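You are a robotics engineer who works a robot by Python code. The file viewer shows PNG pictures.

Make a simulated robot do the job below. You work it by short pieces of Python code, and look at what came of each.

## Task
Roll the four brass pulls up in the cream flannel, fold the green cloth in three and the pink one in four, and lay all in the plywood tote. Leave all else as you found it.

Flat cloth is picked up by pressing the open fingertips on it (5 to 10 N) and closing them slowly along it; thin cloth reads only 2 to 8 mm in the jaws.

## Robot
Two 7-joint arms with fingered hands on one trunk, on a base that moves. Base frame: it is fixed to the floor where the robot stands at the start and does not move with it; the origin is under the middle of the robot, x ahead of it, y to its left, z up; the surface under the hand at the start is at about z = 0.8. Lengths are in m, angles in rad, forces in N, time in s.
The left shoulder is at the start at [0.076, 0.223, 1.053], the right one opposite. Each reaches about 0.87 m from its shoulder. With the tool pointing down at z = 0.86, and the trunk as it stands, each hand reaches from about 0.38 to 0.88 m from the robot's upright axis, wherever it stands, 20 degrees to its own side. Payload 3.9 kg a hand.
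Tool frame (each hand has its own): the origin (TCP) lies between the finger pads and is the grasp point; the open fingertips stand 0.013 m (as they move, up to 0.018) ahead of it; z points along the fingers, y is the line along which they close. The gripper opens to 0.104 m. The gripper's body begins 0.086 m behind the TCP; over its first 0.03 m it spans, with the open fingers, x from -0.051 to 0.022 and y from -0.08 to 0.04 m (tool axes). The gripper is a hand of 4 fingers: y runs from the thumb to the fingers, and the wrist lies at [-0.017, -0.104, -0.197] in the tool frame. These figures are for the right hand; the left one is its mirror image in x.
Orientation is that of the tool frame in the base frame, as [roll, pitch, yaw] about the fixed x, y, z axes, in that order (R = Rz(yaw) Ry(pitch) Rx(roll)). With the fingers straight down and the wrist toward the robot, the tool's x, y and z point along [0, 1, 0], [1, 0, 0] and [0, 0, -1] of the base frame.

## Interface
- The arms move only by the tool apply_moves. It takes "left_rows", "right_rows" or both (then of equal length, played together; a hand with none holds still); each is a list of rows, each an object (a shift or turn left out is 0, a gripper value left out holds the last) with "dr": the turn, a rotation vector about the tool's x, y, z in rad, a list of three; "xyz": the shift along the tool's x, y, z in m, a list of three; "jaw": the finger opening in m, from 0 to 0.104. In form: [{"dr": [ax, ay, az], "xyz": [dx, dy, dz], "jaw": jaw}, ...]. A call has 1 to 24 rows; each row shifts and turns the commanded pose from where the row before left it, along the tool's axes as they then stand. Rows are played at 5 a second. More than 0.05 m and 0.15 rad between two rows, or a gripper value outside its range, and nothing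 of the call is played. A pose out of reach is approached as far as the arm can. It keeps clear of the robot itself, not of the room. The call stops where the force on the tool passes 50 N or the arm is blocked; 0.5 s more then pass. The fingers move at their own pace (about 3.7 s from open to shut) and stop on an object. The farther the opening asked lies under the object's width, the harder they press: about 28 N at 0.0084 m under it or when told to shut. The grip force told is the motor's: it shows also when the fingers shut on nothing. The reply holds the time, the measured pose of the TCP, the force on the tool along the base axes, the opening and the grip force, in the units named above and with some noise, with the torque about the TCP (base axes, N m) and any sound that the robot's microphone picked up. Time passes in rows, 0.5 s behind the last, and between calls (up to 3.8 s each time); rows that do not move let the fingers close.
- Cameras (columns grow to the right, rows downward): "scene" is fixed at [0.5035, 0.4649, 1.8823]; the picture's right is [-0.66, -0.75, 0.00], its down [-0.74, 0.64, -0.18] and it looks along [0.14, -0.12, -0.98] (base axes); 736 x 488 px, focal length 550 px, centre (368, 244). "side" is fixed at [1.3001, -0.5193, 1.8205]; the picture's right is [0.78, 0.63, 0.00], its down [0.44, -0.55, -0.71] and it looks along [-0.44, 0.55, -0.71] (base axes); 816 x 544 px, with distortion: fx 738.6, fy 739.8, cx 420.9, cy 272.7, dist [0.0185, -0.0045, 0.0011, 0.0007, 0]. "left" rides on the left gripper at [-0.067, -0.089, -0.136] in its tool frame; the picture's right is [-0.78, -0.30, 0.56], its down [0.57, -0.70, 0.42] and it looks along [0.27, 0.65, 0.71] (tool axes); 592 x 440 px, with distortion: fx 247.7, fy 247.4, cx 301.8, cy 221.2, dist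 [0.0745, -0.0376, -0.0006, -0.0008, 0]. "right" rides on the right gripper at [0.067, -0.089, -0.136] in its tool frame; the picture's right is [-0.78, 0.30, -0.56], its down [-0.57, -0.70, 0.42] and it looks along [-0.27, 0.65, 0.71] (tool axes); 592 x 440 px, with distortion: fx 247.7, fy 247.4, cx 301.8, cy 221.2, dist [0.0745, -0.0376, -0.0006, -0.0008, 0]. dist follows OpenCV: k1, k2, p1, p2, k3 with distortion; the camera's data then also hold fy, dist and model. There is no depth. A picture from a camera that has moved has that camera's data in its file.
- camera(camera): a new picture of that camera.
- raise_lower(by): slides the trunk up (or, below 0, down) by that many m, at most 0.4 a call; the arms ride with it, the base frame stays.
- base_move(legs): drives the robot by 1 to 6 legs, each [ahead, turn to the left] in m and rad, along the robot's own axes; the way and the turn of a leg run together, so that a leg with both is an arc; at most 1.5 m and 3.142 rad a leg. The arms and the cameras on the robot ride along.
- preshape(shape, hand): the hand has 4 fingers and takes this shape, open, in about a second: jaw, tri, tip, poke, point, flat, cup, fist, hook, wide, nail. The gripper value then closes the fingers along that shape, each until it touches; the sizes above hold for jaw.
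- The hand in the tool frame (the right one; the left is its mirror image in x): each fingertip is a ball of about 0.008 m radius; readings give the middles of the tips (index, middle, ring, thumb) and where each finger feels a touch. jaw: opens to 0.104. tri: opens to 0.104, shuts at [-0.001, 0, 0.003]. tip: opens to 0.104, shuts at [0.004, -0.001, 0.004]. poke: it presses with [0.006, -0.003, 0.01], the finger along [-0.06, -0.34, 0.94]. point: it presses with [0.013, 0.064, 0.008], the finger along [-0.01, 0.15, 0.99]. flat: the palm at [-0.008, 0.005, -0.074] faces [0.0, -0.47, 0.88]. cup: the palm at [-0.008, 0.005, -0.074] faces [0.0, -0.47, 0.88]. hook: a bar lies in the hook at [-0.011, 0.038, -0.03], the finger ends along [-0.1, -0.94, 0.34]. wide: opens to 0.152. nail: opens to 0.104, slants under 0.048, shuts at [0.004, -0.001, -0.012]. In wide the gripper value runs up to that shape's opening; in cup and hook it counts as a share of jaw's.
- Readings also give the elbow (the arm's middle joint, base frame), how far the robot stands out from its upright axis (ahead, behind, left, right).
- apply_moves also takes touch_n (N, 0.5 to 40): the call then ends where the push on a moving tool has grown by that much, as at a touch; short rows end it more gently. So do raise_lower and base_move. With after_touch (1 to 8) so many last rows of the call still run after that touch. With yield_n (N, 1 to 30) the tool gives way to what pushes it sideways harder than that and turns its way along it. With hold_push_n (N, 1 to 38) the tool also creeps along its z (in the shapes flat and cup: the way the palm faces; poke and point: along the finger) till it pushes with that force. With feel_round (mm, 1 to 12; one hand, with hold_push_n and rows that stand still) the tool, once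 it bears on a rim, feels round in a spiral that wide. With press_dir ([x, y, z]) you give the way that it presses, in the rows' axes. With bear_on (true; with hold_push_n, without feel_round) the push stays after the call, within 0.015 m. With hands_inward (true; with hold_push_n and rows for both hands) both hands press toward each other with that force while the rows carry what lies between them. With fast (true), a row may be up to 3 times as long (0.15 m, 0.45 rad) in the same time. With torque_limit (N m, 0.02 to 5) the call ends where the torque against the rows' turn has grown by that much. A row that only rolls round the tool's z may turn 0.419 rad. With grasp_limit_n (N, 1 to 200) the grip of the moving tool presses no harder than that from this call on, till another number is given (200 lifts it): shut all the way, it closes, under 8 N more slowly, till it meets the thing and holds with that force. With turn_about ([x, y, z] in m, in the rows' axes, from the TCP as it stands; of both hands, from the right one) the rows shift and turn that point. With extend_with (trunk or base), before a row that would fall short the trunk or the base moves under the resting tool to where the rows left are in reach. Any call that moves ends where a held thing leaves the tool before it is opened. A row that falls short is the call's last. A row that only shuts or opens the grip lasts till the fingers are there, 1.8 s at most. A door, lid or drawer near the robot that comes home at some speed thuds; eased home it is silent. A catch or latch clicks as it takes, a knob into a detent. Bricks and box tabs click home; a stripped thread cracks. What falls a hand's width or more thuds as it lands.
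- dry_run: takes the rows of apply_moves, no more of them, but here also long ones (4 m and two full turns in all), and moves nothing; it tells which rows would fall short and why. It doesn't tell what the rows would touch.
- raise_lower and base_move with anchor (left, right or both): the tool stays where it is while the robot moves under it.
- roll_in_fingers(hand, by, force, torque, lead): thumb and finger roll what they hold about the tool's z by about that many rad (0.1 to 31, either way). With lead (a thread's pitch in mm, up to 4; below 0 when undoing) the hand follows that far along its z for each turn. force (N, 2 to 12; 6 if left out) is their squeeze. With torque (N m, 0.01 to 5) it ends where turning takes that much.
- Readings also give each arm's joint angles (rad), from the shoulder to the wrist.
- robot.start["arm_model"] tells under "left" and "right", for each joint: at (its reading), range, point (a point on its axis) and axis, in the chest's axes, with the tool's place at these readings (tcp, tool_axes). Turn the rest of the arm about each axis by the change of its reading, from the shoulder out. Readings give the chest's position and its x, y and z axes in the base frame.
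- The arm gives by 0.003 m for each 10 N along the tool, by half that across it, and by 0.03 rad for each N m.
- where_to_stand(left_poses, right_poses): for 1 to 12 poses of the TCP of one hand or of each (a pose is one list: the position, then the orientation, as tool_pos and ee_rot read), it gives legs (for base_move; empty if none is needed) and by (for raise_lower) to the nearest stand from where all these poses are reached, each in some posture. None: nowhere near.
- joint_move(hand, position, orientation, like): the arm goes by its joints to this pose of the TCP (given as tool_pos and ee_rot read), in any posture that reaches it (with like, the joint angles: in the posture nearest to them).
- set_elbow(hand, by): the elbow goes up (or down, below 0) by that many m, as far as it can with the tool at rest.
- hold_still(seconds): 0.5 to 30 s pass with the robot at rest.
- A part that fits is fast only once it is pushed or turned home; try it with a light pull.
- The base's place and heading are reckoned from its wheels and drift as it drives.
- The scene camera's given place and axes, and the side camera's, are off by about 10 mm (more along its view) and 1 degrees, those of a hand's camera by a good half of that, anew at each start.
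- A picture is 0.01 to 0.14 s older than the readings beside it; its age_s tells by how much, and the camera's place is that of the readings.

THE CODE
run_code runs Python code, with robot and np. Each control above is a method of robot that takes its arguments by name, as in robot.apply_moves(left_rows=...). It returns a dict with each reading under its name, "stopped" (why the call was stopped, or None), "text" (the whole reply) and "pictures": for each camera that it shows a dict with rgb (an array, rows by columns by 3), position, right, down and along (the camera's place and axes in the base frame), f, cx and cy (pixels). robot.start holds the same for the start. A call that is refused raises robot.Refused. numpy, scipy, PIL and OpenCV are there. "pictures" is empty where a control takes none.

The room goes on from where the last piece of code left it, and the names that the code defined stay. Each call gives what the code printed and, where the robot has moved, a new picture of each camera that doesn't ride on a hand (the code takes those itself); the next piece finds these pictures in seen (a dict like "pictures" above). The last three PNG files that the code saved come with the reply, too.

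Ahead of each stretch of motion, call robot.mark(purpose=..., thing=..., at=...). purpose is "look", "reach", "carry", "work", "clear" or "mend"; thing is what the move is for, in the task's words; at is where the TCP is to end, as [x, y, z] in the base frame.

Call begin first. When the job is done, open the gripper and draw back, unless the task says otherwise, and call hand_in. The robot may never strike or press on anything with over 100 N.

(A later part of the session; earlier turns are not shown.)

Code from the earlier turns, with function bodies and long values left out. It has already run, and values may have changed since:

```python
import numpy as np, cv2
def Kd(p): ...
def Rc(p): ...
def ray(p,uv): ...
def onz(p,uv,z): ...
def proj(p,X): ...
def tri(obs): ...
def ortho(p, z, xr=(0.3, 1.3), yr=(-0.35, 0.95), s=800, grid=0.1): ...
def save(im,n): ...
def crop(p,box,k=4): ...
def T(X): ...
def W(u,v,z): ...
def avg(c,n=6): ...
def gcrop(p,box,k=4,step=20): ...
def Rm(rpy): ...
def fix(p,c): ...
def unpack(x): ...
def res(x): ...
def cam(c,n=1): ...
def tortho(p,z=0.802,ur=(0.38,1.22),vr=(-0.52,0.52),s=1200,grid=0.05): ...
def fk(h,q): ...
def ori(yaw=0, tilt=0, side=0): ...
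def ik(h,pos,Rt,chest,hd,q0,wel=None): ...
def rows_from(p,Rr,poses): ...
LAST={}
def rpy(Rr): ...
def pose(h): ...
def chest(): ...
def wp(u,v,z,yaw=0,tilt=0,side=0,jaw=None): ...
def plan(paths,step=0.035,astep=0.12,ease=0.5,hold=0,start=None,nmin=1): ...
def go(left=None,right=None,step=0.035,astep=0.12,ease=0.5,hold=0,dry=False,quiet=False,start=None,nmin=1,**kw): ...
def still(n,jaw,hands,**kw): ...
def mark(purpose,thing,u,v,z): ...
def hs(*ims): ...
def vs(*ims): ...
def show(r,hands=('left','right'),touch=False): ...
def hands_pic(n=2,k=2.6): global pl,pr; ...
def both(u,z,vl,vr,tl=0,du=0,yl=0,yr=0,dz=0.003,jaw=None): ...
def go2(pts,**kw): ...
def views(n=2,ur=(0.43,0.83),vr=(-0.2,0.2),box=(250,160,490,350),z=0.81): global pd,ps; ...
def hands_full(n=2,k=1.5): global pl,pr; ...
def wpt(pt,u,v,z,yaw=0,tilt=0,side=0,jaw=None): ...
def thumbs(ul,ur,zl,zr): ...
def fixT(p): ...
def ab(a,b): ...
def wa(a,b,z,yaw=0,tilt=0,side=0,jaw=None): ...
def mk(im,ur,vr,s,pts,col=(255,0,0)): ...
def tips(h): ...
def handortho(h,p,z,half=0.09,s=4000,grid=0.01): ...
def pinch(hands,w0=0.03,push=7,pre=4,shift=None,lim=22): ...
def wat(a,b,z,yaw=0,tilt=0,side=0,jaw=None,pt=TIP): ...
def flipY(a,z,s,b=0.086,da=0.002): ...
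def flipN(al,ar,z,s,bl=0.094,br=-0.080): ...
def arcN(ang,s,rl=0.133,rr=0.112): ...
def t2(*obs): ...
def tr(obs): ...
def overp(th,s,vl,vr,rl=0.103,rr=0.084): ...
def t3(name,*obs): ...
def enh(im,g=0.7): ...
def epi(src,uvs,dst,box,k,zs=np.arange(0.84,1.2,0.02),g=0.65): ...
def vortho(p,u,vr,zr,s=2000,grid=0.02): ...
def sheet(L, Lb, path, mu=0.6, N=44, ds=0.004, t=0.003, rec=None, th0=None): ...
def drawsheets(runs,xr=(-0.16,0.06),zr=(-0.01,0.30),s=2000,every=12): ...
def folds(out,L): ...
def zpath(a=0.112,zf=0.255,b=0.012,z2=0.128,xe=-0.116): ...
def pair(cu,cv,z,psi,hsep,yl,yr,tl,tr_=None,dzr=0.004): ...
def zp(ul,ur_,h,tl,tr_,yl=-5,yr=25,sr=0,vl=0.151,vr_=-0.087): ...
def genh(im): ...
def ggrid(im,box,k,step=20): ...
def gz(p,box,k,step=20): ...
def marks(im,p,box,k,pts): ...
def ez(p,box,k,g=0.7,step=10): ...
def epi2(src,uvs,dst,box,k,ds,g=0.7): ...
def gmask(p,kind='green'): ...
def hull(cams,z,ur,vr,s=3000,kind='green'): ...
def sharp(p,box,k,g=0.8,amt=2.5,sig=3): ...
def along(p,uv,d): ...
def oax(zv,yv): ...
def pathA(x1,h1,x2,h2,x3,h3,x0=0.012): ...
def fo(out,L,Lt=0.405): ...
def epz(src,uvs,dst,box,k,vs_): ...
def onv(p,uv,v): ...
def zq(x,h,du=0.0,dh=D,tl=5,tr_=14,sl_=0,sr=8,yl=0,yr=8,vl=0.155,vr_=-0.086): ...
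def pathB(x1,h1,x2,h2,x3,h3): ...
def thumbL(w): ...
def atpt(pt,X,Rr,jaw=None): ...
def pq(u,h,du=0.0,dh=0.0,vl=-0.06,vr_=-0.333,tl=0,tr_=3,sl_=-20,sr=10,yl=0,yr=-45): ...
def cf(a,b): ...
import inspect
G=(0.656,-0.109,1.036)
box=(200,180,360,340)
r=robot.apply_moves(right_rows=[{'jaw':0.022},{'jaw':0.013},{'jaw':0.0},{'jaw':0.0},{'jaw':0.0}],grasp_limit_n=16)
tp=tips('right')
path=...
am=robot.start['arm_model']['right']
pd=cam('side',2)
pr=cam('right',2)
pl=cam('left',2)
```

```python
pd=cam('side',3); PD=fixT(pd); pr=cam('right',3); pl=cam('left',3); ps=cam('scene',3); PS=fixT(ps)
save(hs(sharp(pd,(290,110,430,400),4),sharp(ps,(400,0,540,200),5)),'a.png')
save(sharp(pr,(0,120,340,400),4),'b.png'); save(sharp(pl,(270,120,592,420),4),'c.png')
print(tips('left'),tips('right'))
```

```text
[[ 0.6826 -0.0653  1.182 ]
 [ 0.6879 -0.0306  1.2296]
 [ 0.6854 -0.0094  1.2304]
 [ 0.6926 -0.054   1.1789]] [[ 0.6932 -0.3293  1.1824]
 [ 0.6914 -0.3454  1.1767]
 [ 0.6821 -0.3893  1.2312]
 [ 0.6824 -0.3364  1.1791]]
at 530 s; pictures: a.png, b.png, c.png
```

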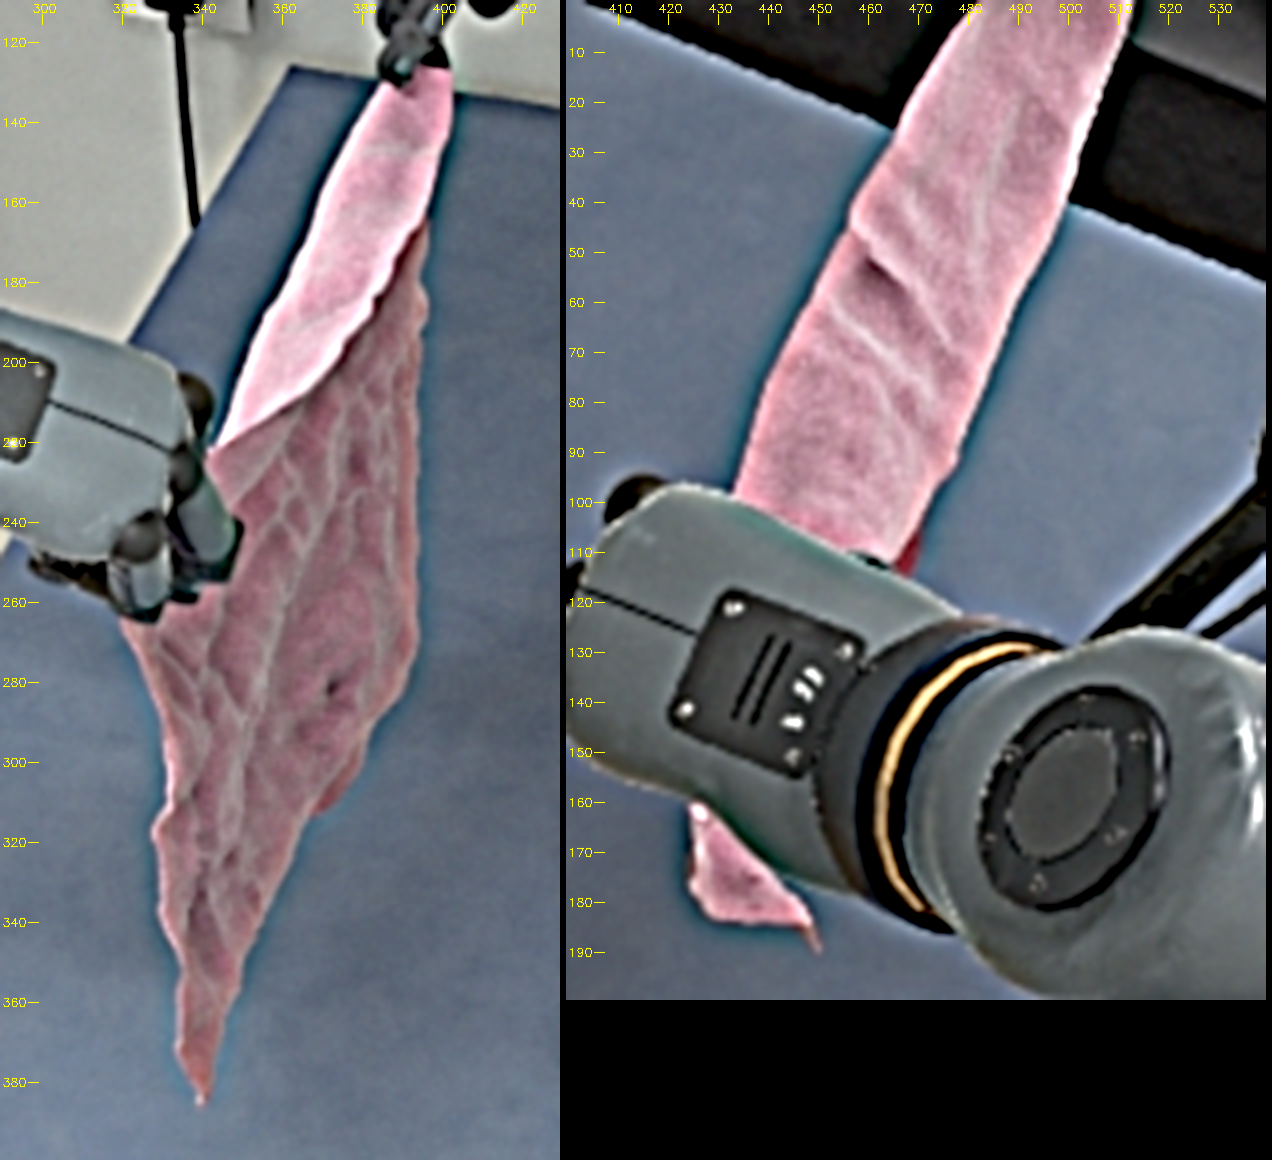

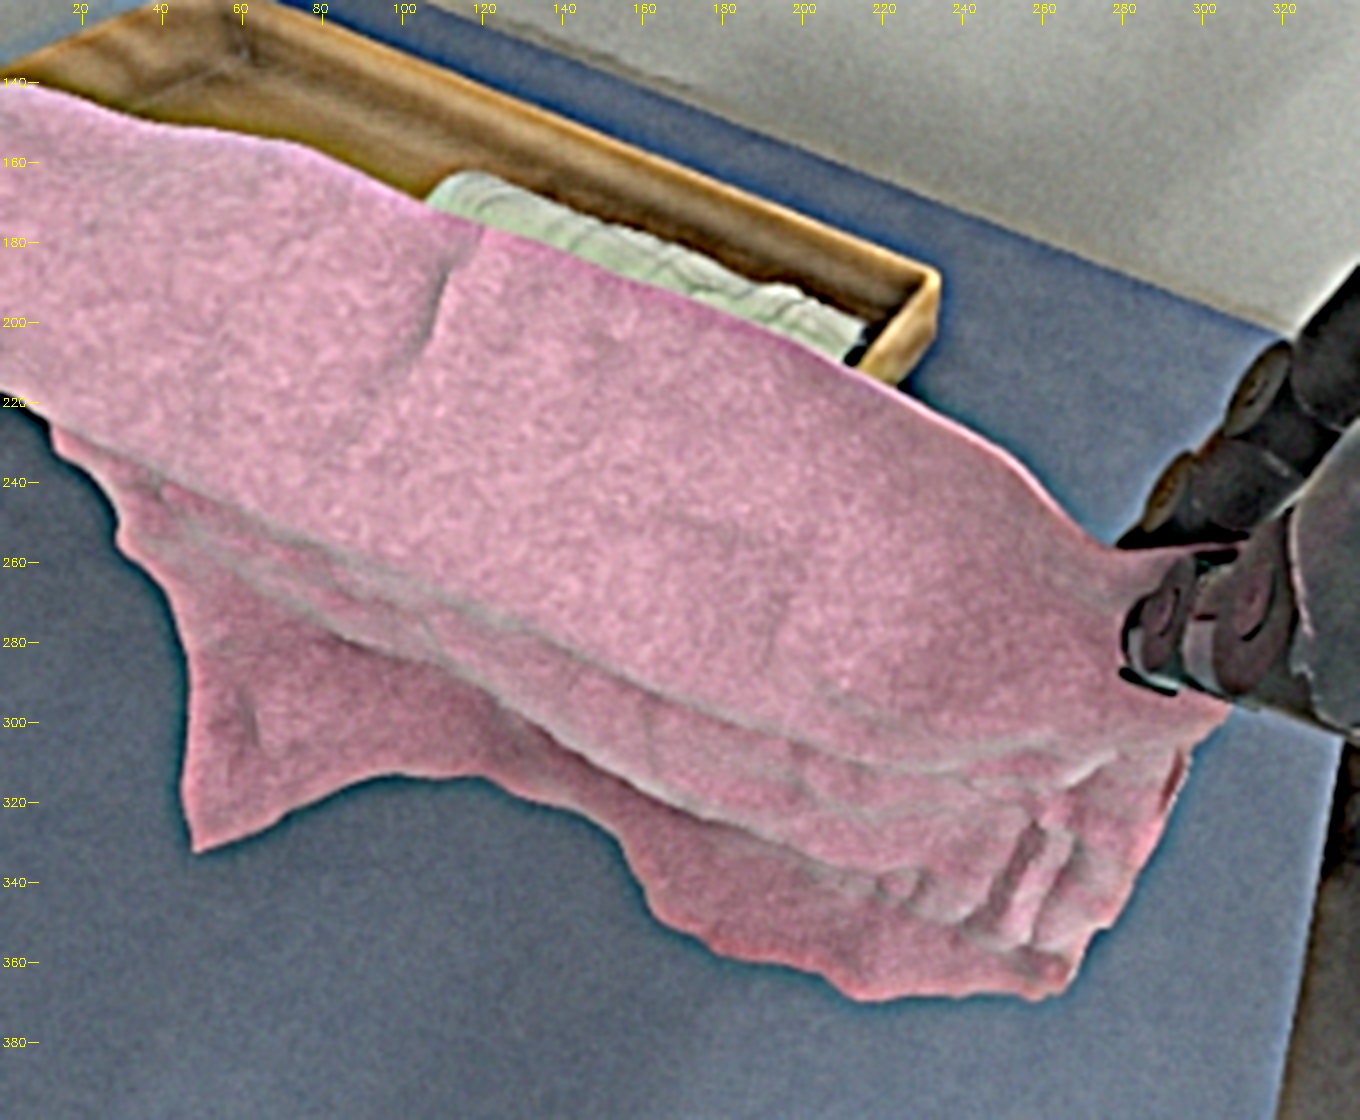

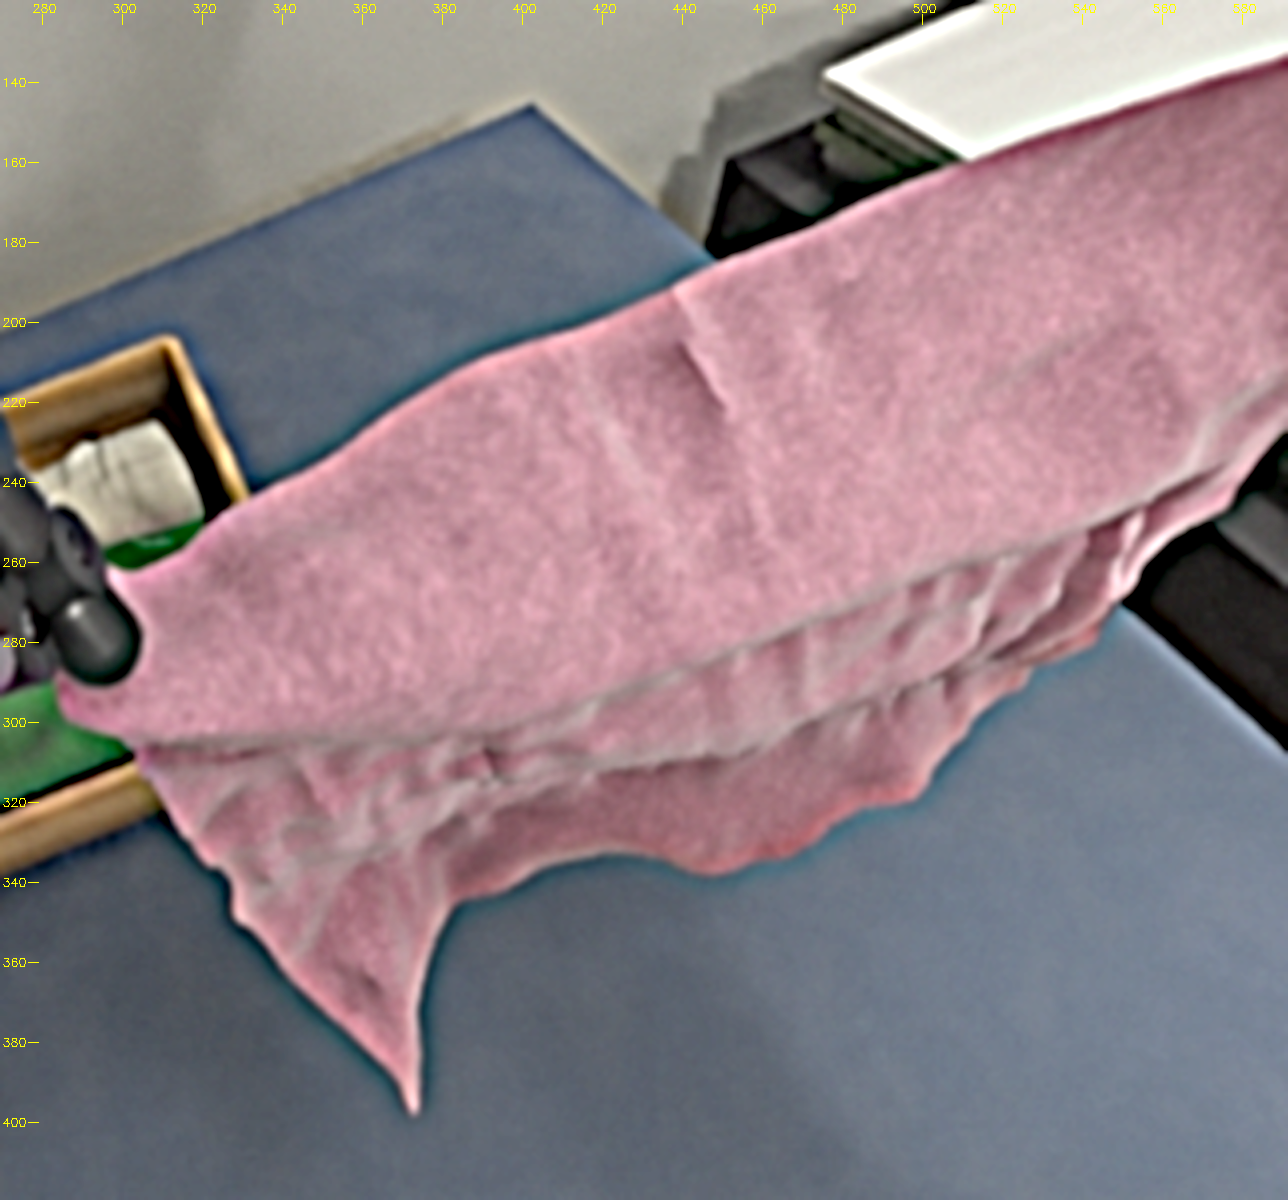

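```python
BLc=t3('BL',(pr,(48,332)),(pl,(373,398)),(PS,(450,189)))
BRc=t3('BR',(PD,(339.5,385)),(pl,(545,277)))
BRc2=t3('BR',(PD,(339.5,385)),(pr,(262,368)))
t3('topmid',(pr,(121,177)),(pl,(438,192)),(PS,(457,43)))
t3('b1',(pr,(165,347)),(pl,(447,338)))
t3('b1',(pr,(215,369)),(pl,(499,319)))
save(epi2(pl,[(385,343),(420,332),(447,338),(470,333),(499,319),(525,288),(545,277)],pr,(0,200,340,400),4,np.arange(0.36,0.60,0.04)),'a.png')
save(epi2(pl,[(385,343),(420,332),(447,338),(470,333),(499,319),(525,288),(545,277),(373,398)],PD,(300,230,420,400),6,np.arange(0.36,0.60,0.04)),'b.png')
```

```text
BL [ 0.6347 -0.0796  0.921 ] [0.0017 0.0029 0.0043]
BR [ 0.6908 -0.3647  0.9184] [0.0054 0.0054]
BR [ 0.6895 -0.3514  0.9006] [0.0007 0.0007]
topmid [ 0.7158 -0.1877  1.1713] [0.0015 0.003  0.0041]
b1 [ 0.6676 -0.2097  0.8928] [0.002 0.002]
b1 [ 0.6659 -0.2887  0.8908] [0.0019 0.0019]
at 530 s; pictures: a.png, b.png
```

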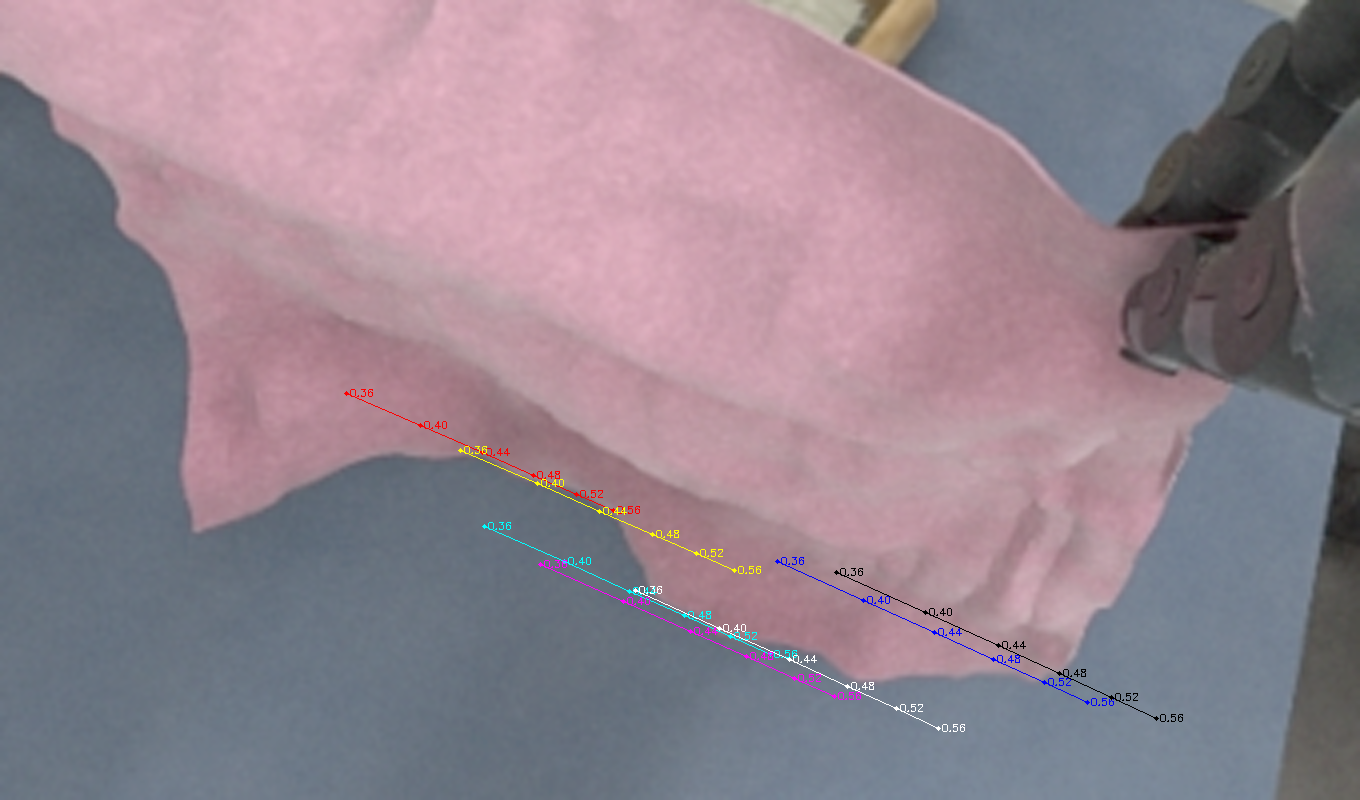

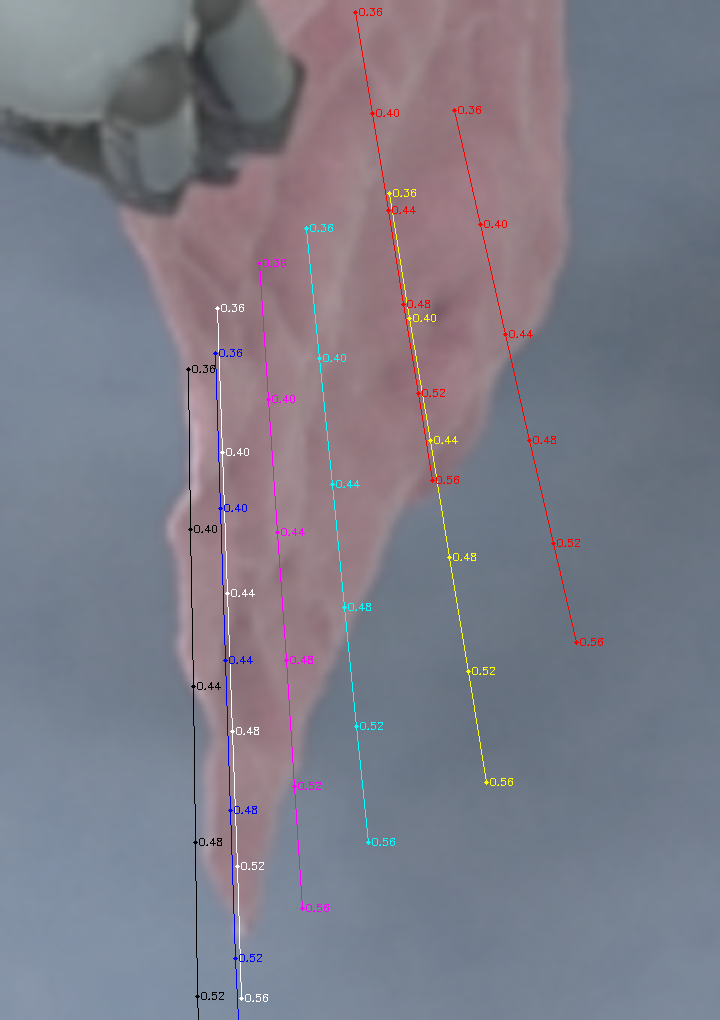

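```python
t3('leftbend',(pr,(30,255)),(pl,(328,348))); t3('botbend',(pr,(110,313)),(pl,(385,343)))
mark('work','pink cloth',0.69,-0.37,1.142)
go2([(wp(0.69,-0.080,1.138,-20,0,-32),wp(0.69,-0.370,1.142,0,3,30))],step=0.015,astep=0.06)
r=show(robot.hold_still(seconds=1.0))
pd=cam('side',2); PD=fixT(pd); pr=cam('right',2); pl=cam('left',2)
save(sharp(pd,(270,110,440,430),3),'a.png'); save(hs(enh(pr['rgb']),enh(pl['rgb'])),'b.png')
```

```text
leftbend [ 0.683  -0.0528  1.0121] [0.0002 0.0002]
botbend [ 0.6816 -0.1236  0.9163] [0.0025 0.0025]
t=532.4 stop=
  left T [ 0.6894 -0.0803  1.1374] F [ 1.6 -0.8 -0.4] w 0.0 gf 11.8 elb [0.47 0.36 1.17] touch None
  right T [ 0.6905 -0.37    1.1421] F [-0.1  0.8  0.4] w 0.0 gf 16.0 elb [ 0.27 -0.54  1.14] touch None
t=533.4 stop=
  left T [ 0.6894 -0.0803  1.1373] F [ 1.8 -0.9 -0.4] w 0.0 gf 12.0 elb [0.47 0.35 1.17] touch None
  right T [ 0.6905 -0.3699  1.1423] F [-0.2  0.7  0.3] w 0.0 gf 15.7 elb [ 0.27 -0.54  1.14] touch None
at 533 s; pictures: scene, side, a.png, b.png
```

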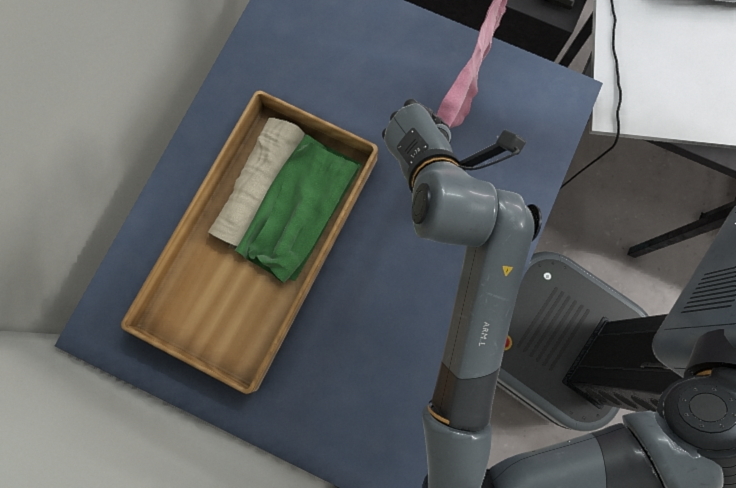

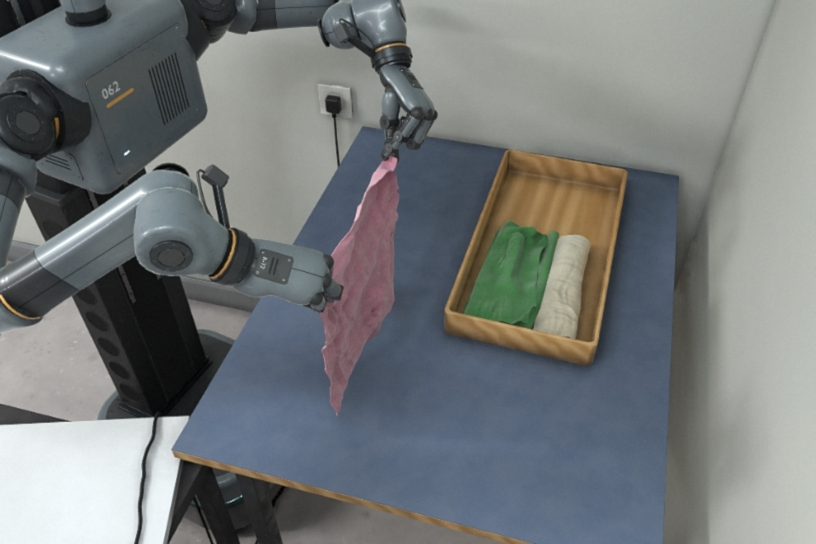

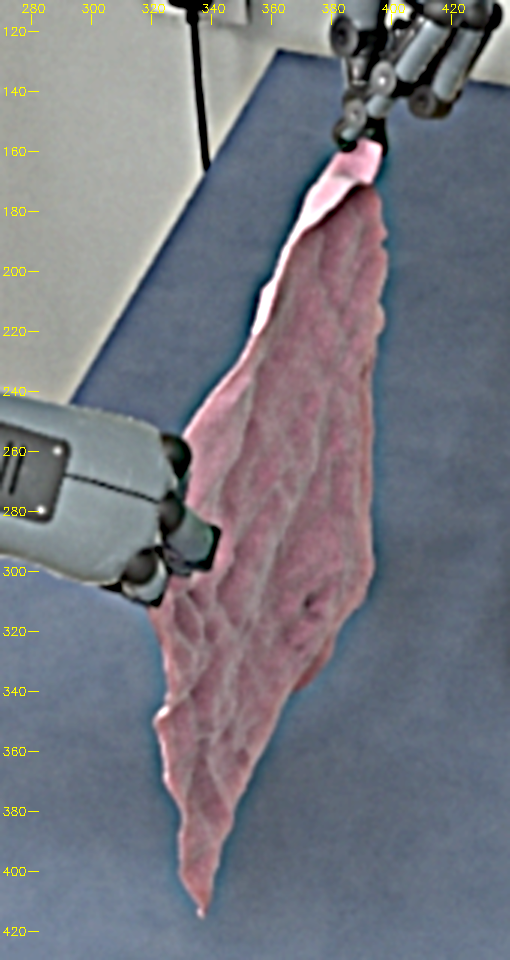

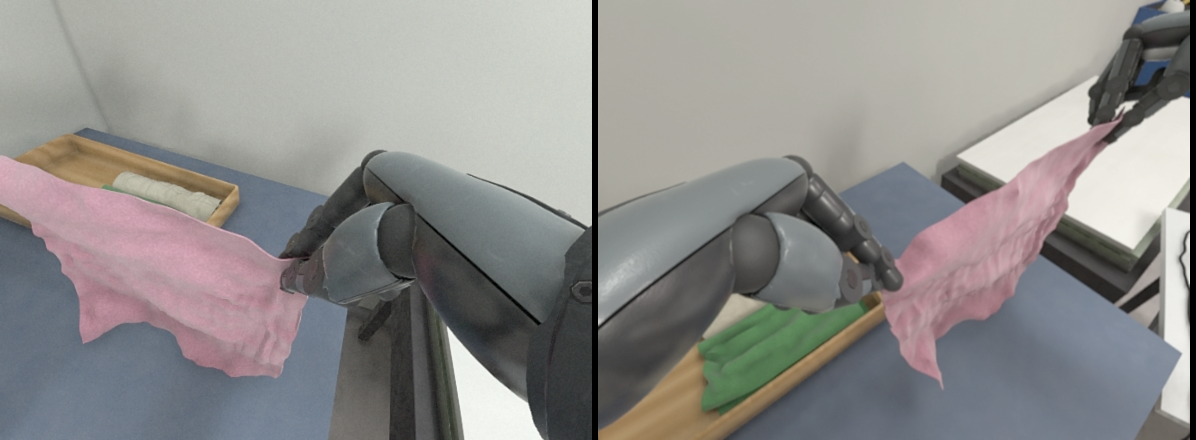

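```python
pd=cam('side',3); PD=fixT(pd); pr=cam('right',3); pl=cam('left',3); ps=cam('scene',3); PS=fixT(ps)
save(sharp(pr,(0,140,340,400),4),'b.png'); save(sharp(pl,(270,100,550,410),4),'c.png')
print(tips('left'),tips('right'))
```

```text
[[ 0.68   -0.0827  1.1403]
 [ 0.7005 -0.0432  1.1793]
 [ 0.7053 -0.0227  1.1755]
 [ 0.693  -0.0763  1.1348]] [[ 0.6936 -0.3621  1.1423]
 [ 0.6921 -0.3774  1.1345]
 [ 0.6829 -0.4281  1.1828]
 [ 0.683  -0.3689  1.1381]]
at 533 s; pictures: b.png, c.png
```

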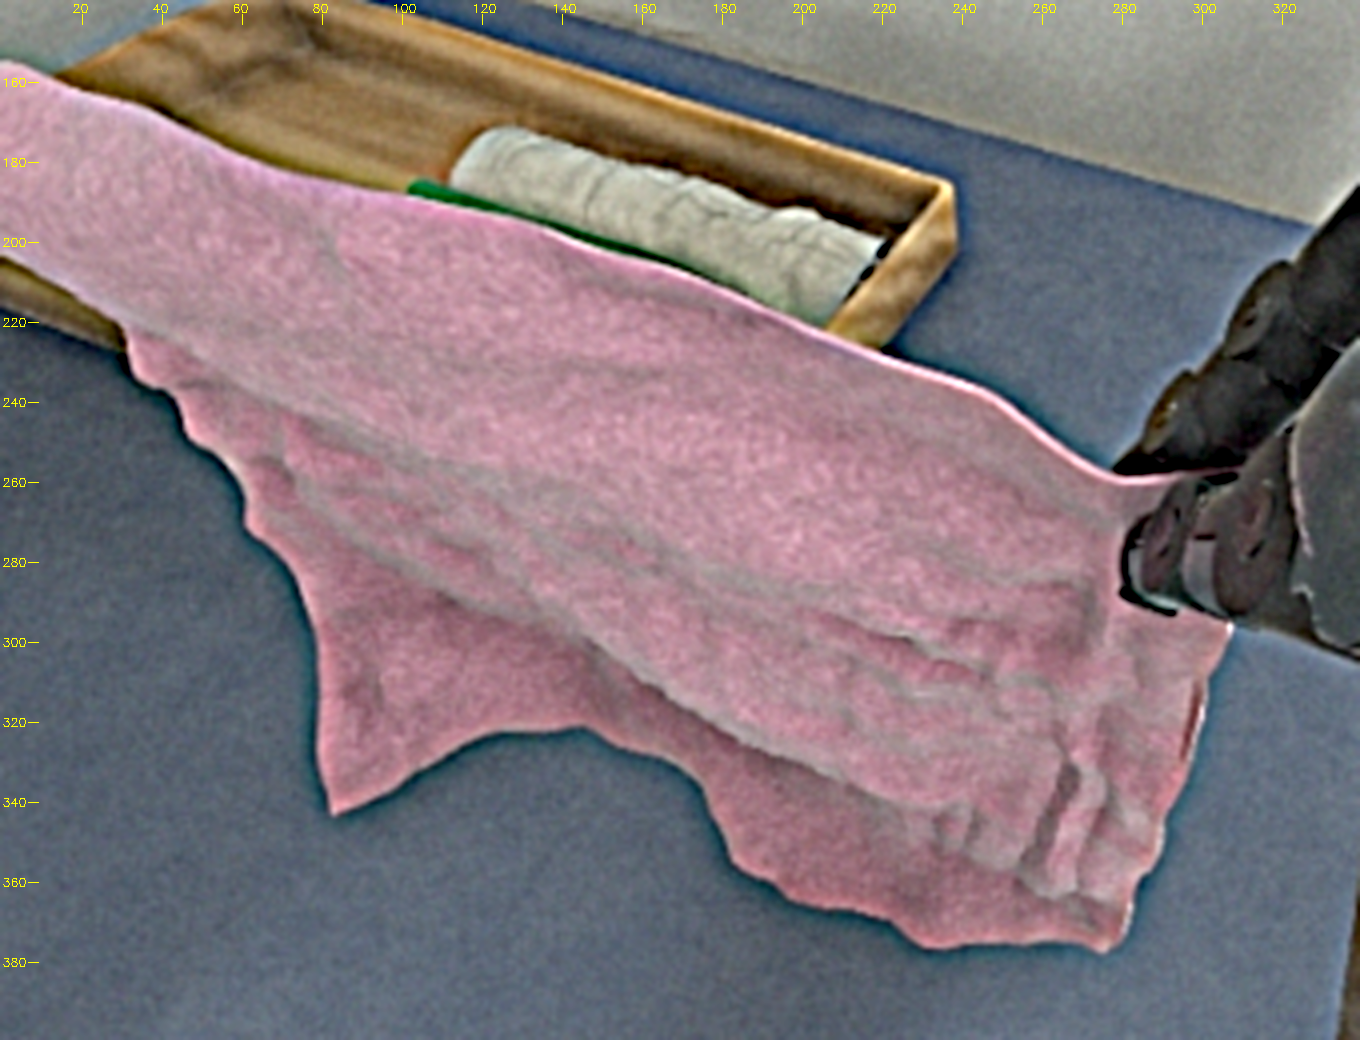

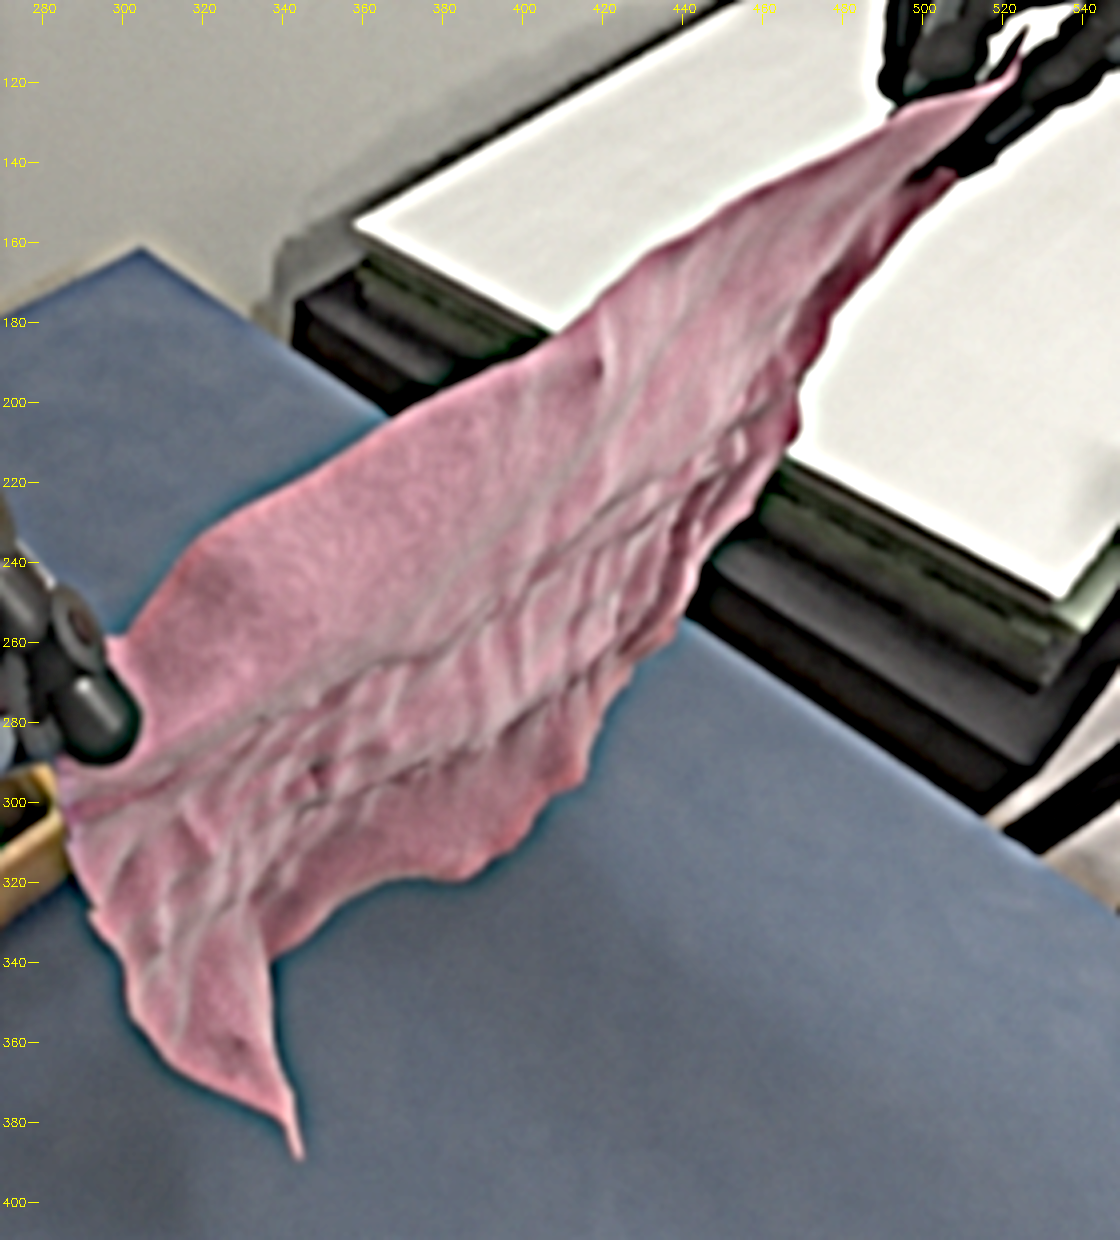

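```python
t3('BL',(pr,(83,343)),(pl,(344.5,389)))
t3('leftbend',(pr,(61,270)),(pl,(302,352)))
t3('left2',(pr,(46,249)),(pl,(292,329)))
t3('botbend',(pr,(128,322)),(pl,(337,339)))
t3('bot2',(pr,(160,328)),(pl,(362,321)))
t3('bot3',(pr,(184,356)),(pl,(385,320)))
t3('bot4',(pr,(232,376)),(pl,(414,295)))
t3('BR',(pr,(277,377)),(PD,(337,415)))
t3('BR',(pr,(277,377)),(pl,(438,257)))
t3('TRtip',(pl,(525,112)),(pr,(313,256)))
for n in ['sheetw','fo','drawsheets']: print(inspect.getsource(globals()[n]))
```

```text
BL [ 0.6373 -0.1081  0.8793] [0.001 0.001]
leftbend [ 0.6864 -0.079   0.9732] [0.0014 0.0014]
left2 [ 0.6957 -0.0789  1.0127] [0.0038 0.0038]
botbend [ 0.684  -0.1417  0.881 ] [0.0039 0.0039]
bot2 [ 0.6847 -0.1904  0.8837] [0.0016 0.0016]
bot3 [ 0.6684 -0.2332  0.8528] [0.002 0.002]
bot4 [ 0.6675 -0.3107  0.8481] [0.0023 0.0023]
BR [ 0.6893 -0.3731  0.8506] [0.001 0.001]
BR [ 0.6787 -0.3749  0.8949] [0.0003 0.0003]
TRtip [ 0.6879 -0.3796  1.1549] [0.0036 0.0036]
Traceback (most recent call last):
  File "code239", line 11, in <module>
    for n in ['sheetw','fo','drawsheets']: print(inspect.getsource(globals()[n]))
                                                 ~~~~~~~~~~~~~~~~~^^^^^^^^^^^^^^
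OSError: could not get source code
at 533 s; pictures: none, as the robot has not moved
```

```python
def pk(u,vl,h,tl=0,tr=3,sl=-22,sr=27,yl=-10,yr=0,sep=0.290,dh=0.0,du=0.0,jl=None,jr=None):
    return (wp(u,vl,0.798+h,yl,tl,sl,jl),wp(u+du,vl-sep,0.802+h+dh,yr,tr,sr,jr))
leg1=[pk(0.745,-0.035,0.325),
      pk(0.755,-0.020,0.295,dh=0.008),
      pk(0.730,-0.040,0.250,dh=0.015),
      pk(0.690,-0.085,0.240,dh=0.015),
      pk(0.645,-0.118,0.228,dh=0.010),
      pk(0.590,-0.125,0.195,tl=-5,dh=0.003),
      pk(0.535,-0.125,0.165,tl=-10,sl=-18)]
leg2=[pk(0.575,-0.125,0.14,tl=-10,tr=0,sl=-18),pk(0.64,-0.125,0.10,tl=-15,tr=-10),pk(0.68,-0.125,0.05,tl=-20,tr=-18),pk(0.70,-0.125,0.018,tl=-20,tr=-20)]
go2(leg1,dry=True); go2(leg1+leg2,dry=True)
print(LAST['trunk travel left (down, up)'])
```

```text
DRY 14 rows: every row is in reach
left fingertips at the last pose, as now bent (base frame): [[0.535, 0.084, 0.967], [0.542, 0.12, 1.014], [0.535, 0.139, 1.015], [0.542, 0.096, 0.962]]
right fingertips at the last pose, as now bent (base frame): [[0.653, -0.168, 0.967], [0.658, -0.184, 0.96], [0.668, -0.231, 1.01], [0.646, -0.179, 0.963]]
DRY 22 rows: every row is in reach
left fingertips at the last pose, as now bent (base frame): [[0.688, 0.148, 0.821], [0.701, 0.189, 0.863], [0.693, 0.208, 0.863], [0.693, 0.159, 0.814]]
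right fingertips at the last pose, as now bent (base frame): [[0.804, -0.103, 0.819], [0.806, -0.12, 0.813], [0.836, -0.159, 0.863], [0.796, -0.114, 0.819]]
[-0.671, 0.269]
at 533 s; pictures: scene, side
```

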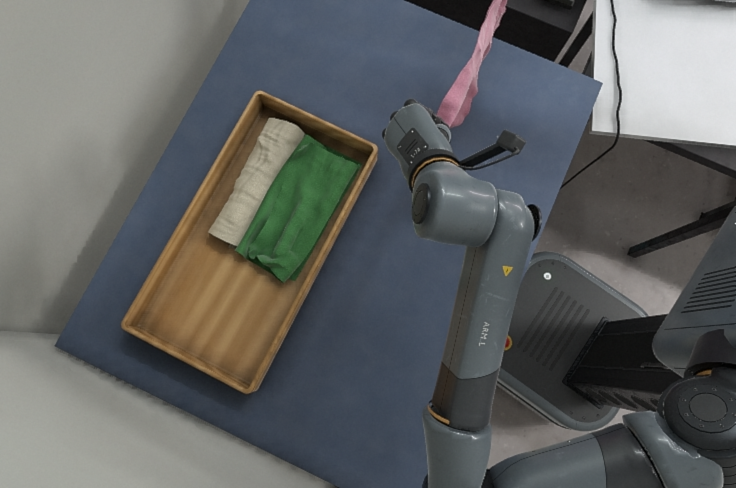

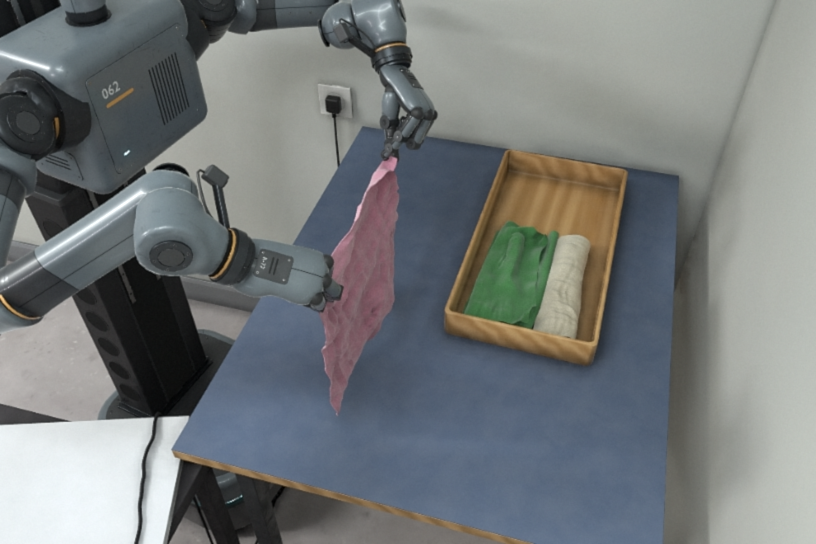

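```python
legA=[pk(0.742,-0.035,0.315,dh=0.006),
      pk(0.758,-0.020,0.287,dh=0.014),
      pk(0.725,-0.040,0.259,dh=0.019),
      pk(0.680,-0.080,0.243,dh=0.017),
      pk(0.635,-0.115,0.228,dh=0.012)]
mark('work','pink cloth',0.635,-0.115,1.026)
go2(legA,step=0.016,astep=0.06)
pd=cam('side',2); PD=fixT(pd); pr=cam('right',2); pl=cam('left',2); ps=cam('scene',2); PS=fixT(ps)
save(hs(sharp(pd,(250,180,440,470),3),sharp(ps,(380,0,540,220),4)),'a.png'); save(hs(enh(pr['rgb']),enh(pl['rgb'])),'b.png')
```

```text
t=538.2 stop=
  left T [ 0.6346 -0.1154  1.0268] F [ 1.1 -0.5 -0.3] w 0.0 gf 12.3 elb [0.48 0.32 1.12] touch None
  right T [ 0.6345 -0.4043  1.0423] F [-0.3  0.9  0.5] w 0.0 gf 15.9 elb [ 0.18 -0.55  1.12] touch None
at 539 s; pictures: scene, side, a.png, b.png
```

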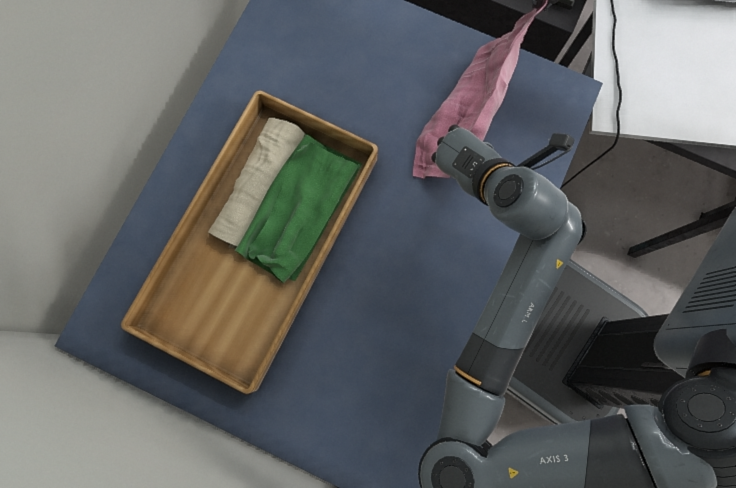

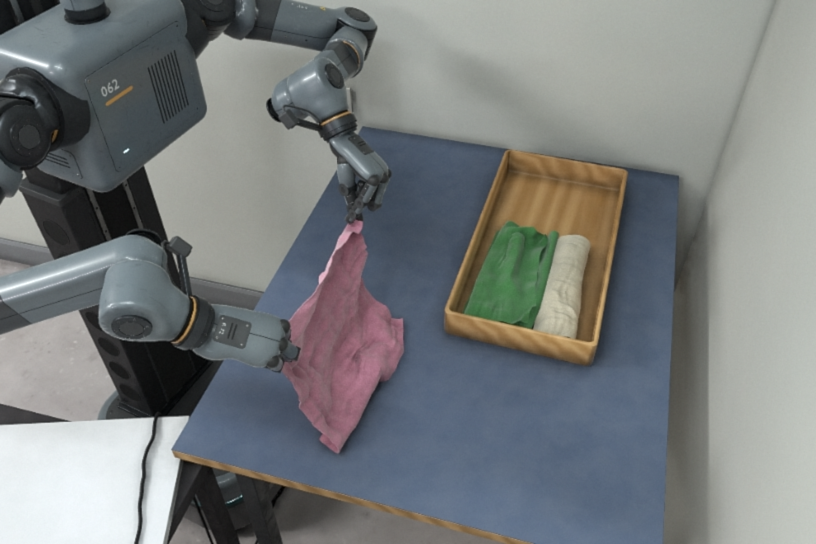

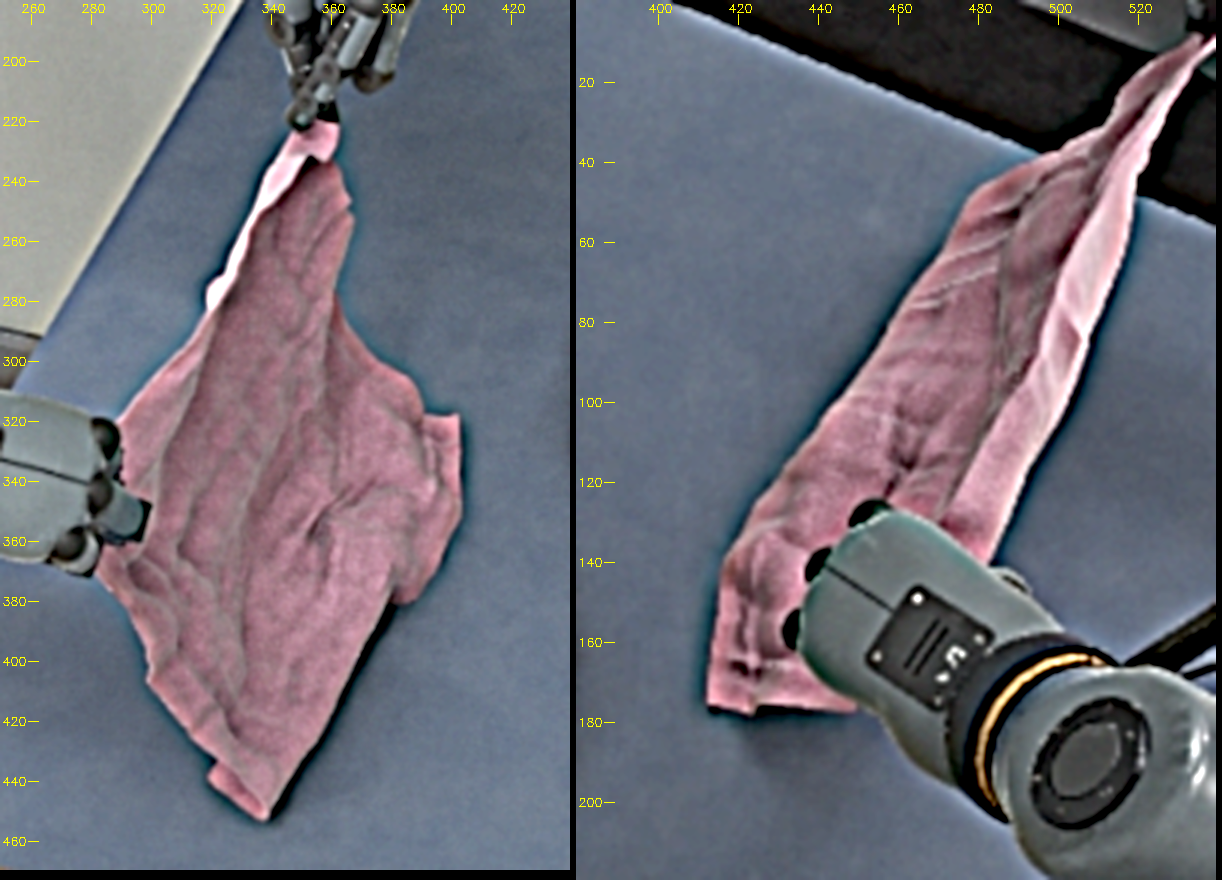

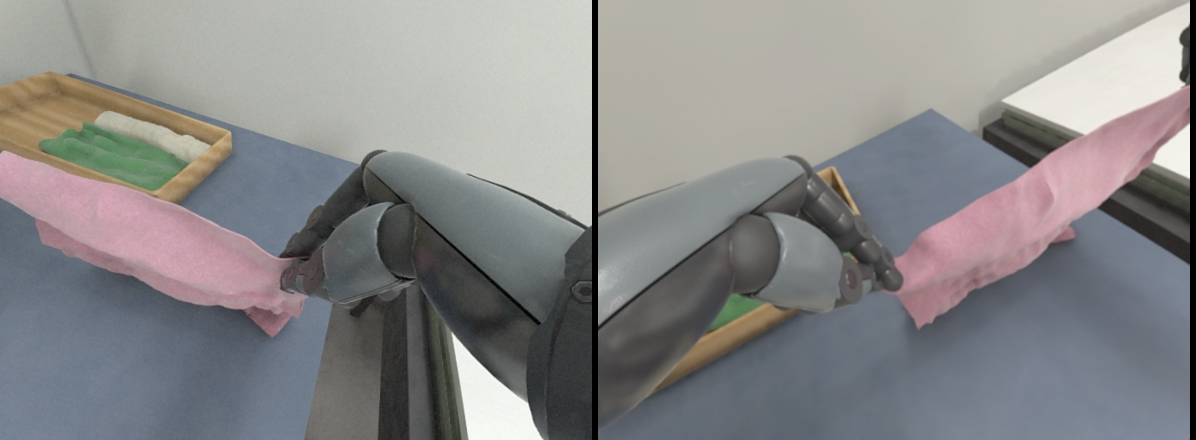

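```python
pd=cam('side',4); PD=fixT(pd); pr=cam('right',3); pl=cam('left',3); ps=cam('scene',4); PS=fixT(ps)
save(hs(tortho(PD,0.802,(0.55,0.82),(-0.47,-0.02),2200,0.02),tortho(PS,0.802,(0.55,0.82),(-0.47,-0.02),2200,0.02)),'a.png')
save(sharp(pd,(290,300,420,465),7),'b.png')
save(vs(sharp(pr,(180,270,320,350),7),sharp(pl,(400,200,540,280),7)),'c.png')
```

```text
at 539 s; pictures: a.png, b.png, c.png
```

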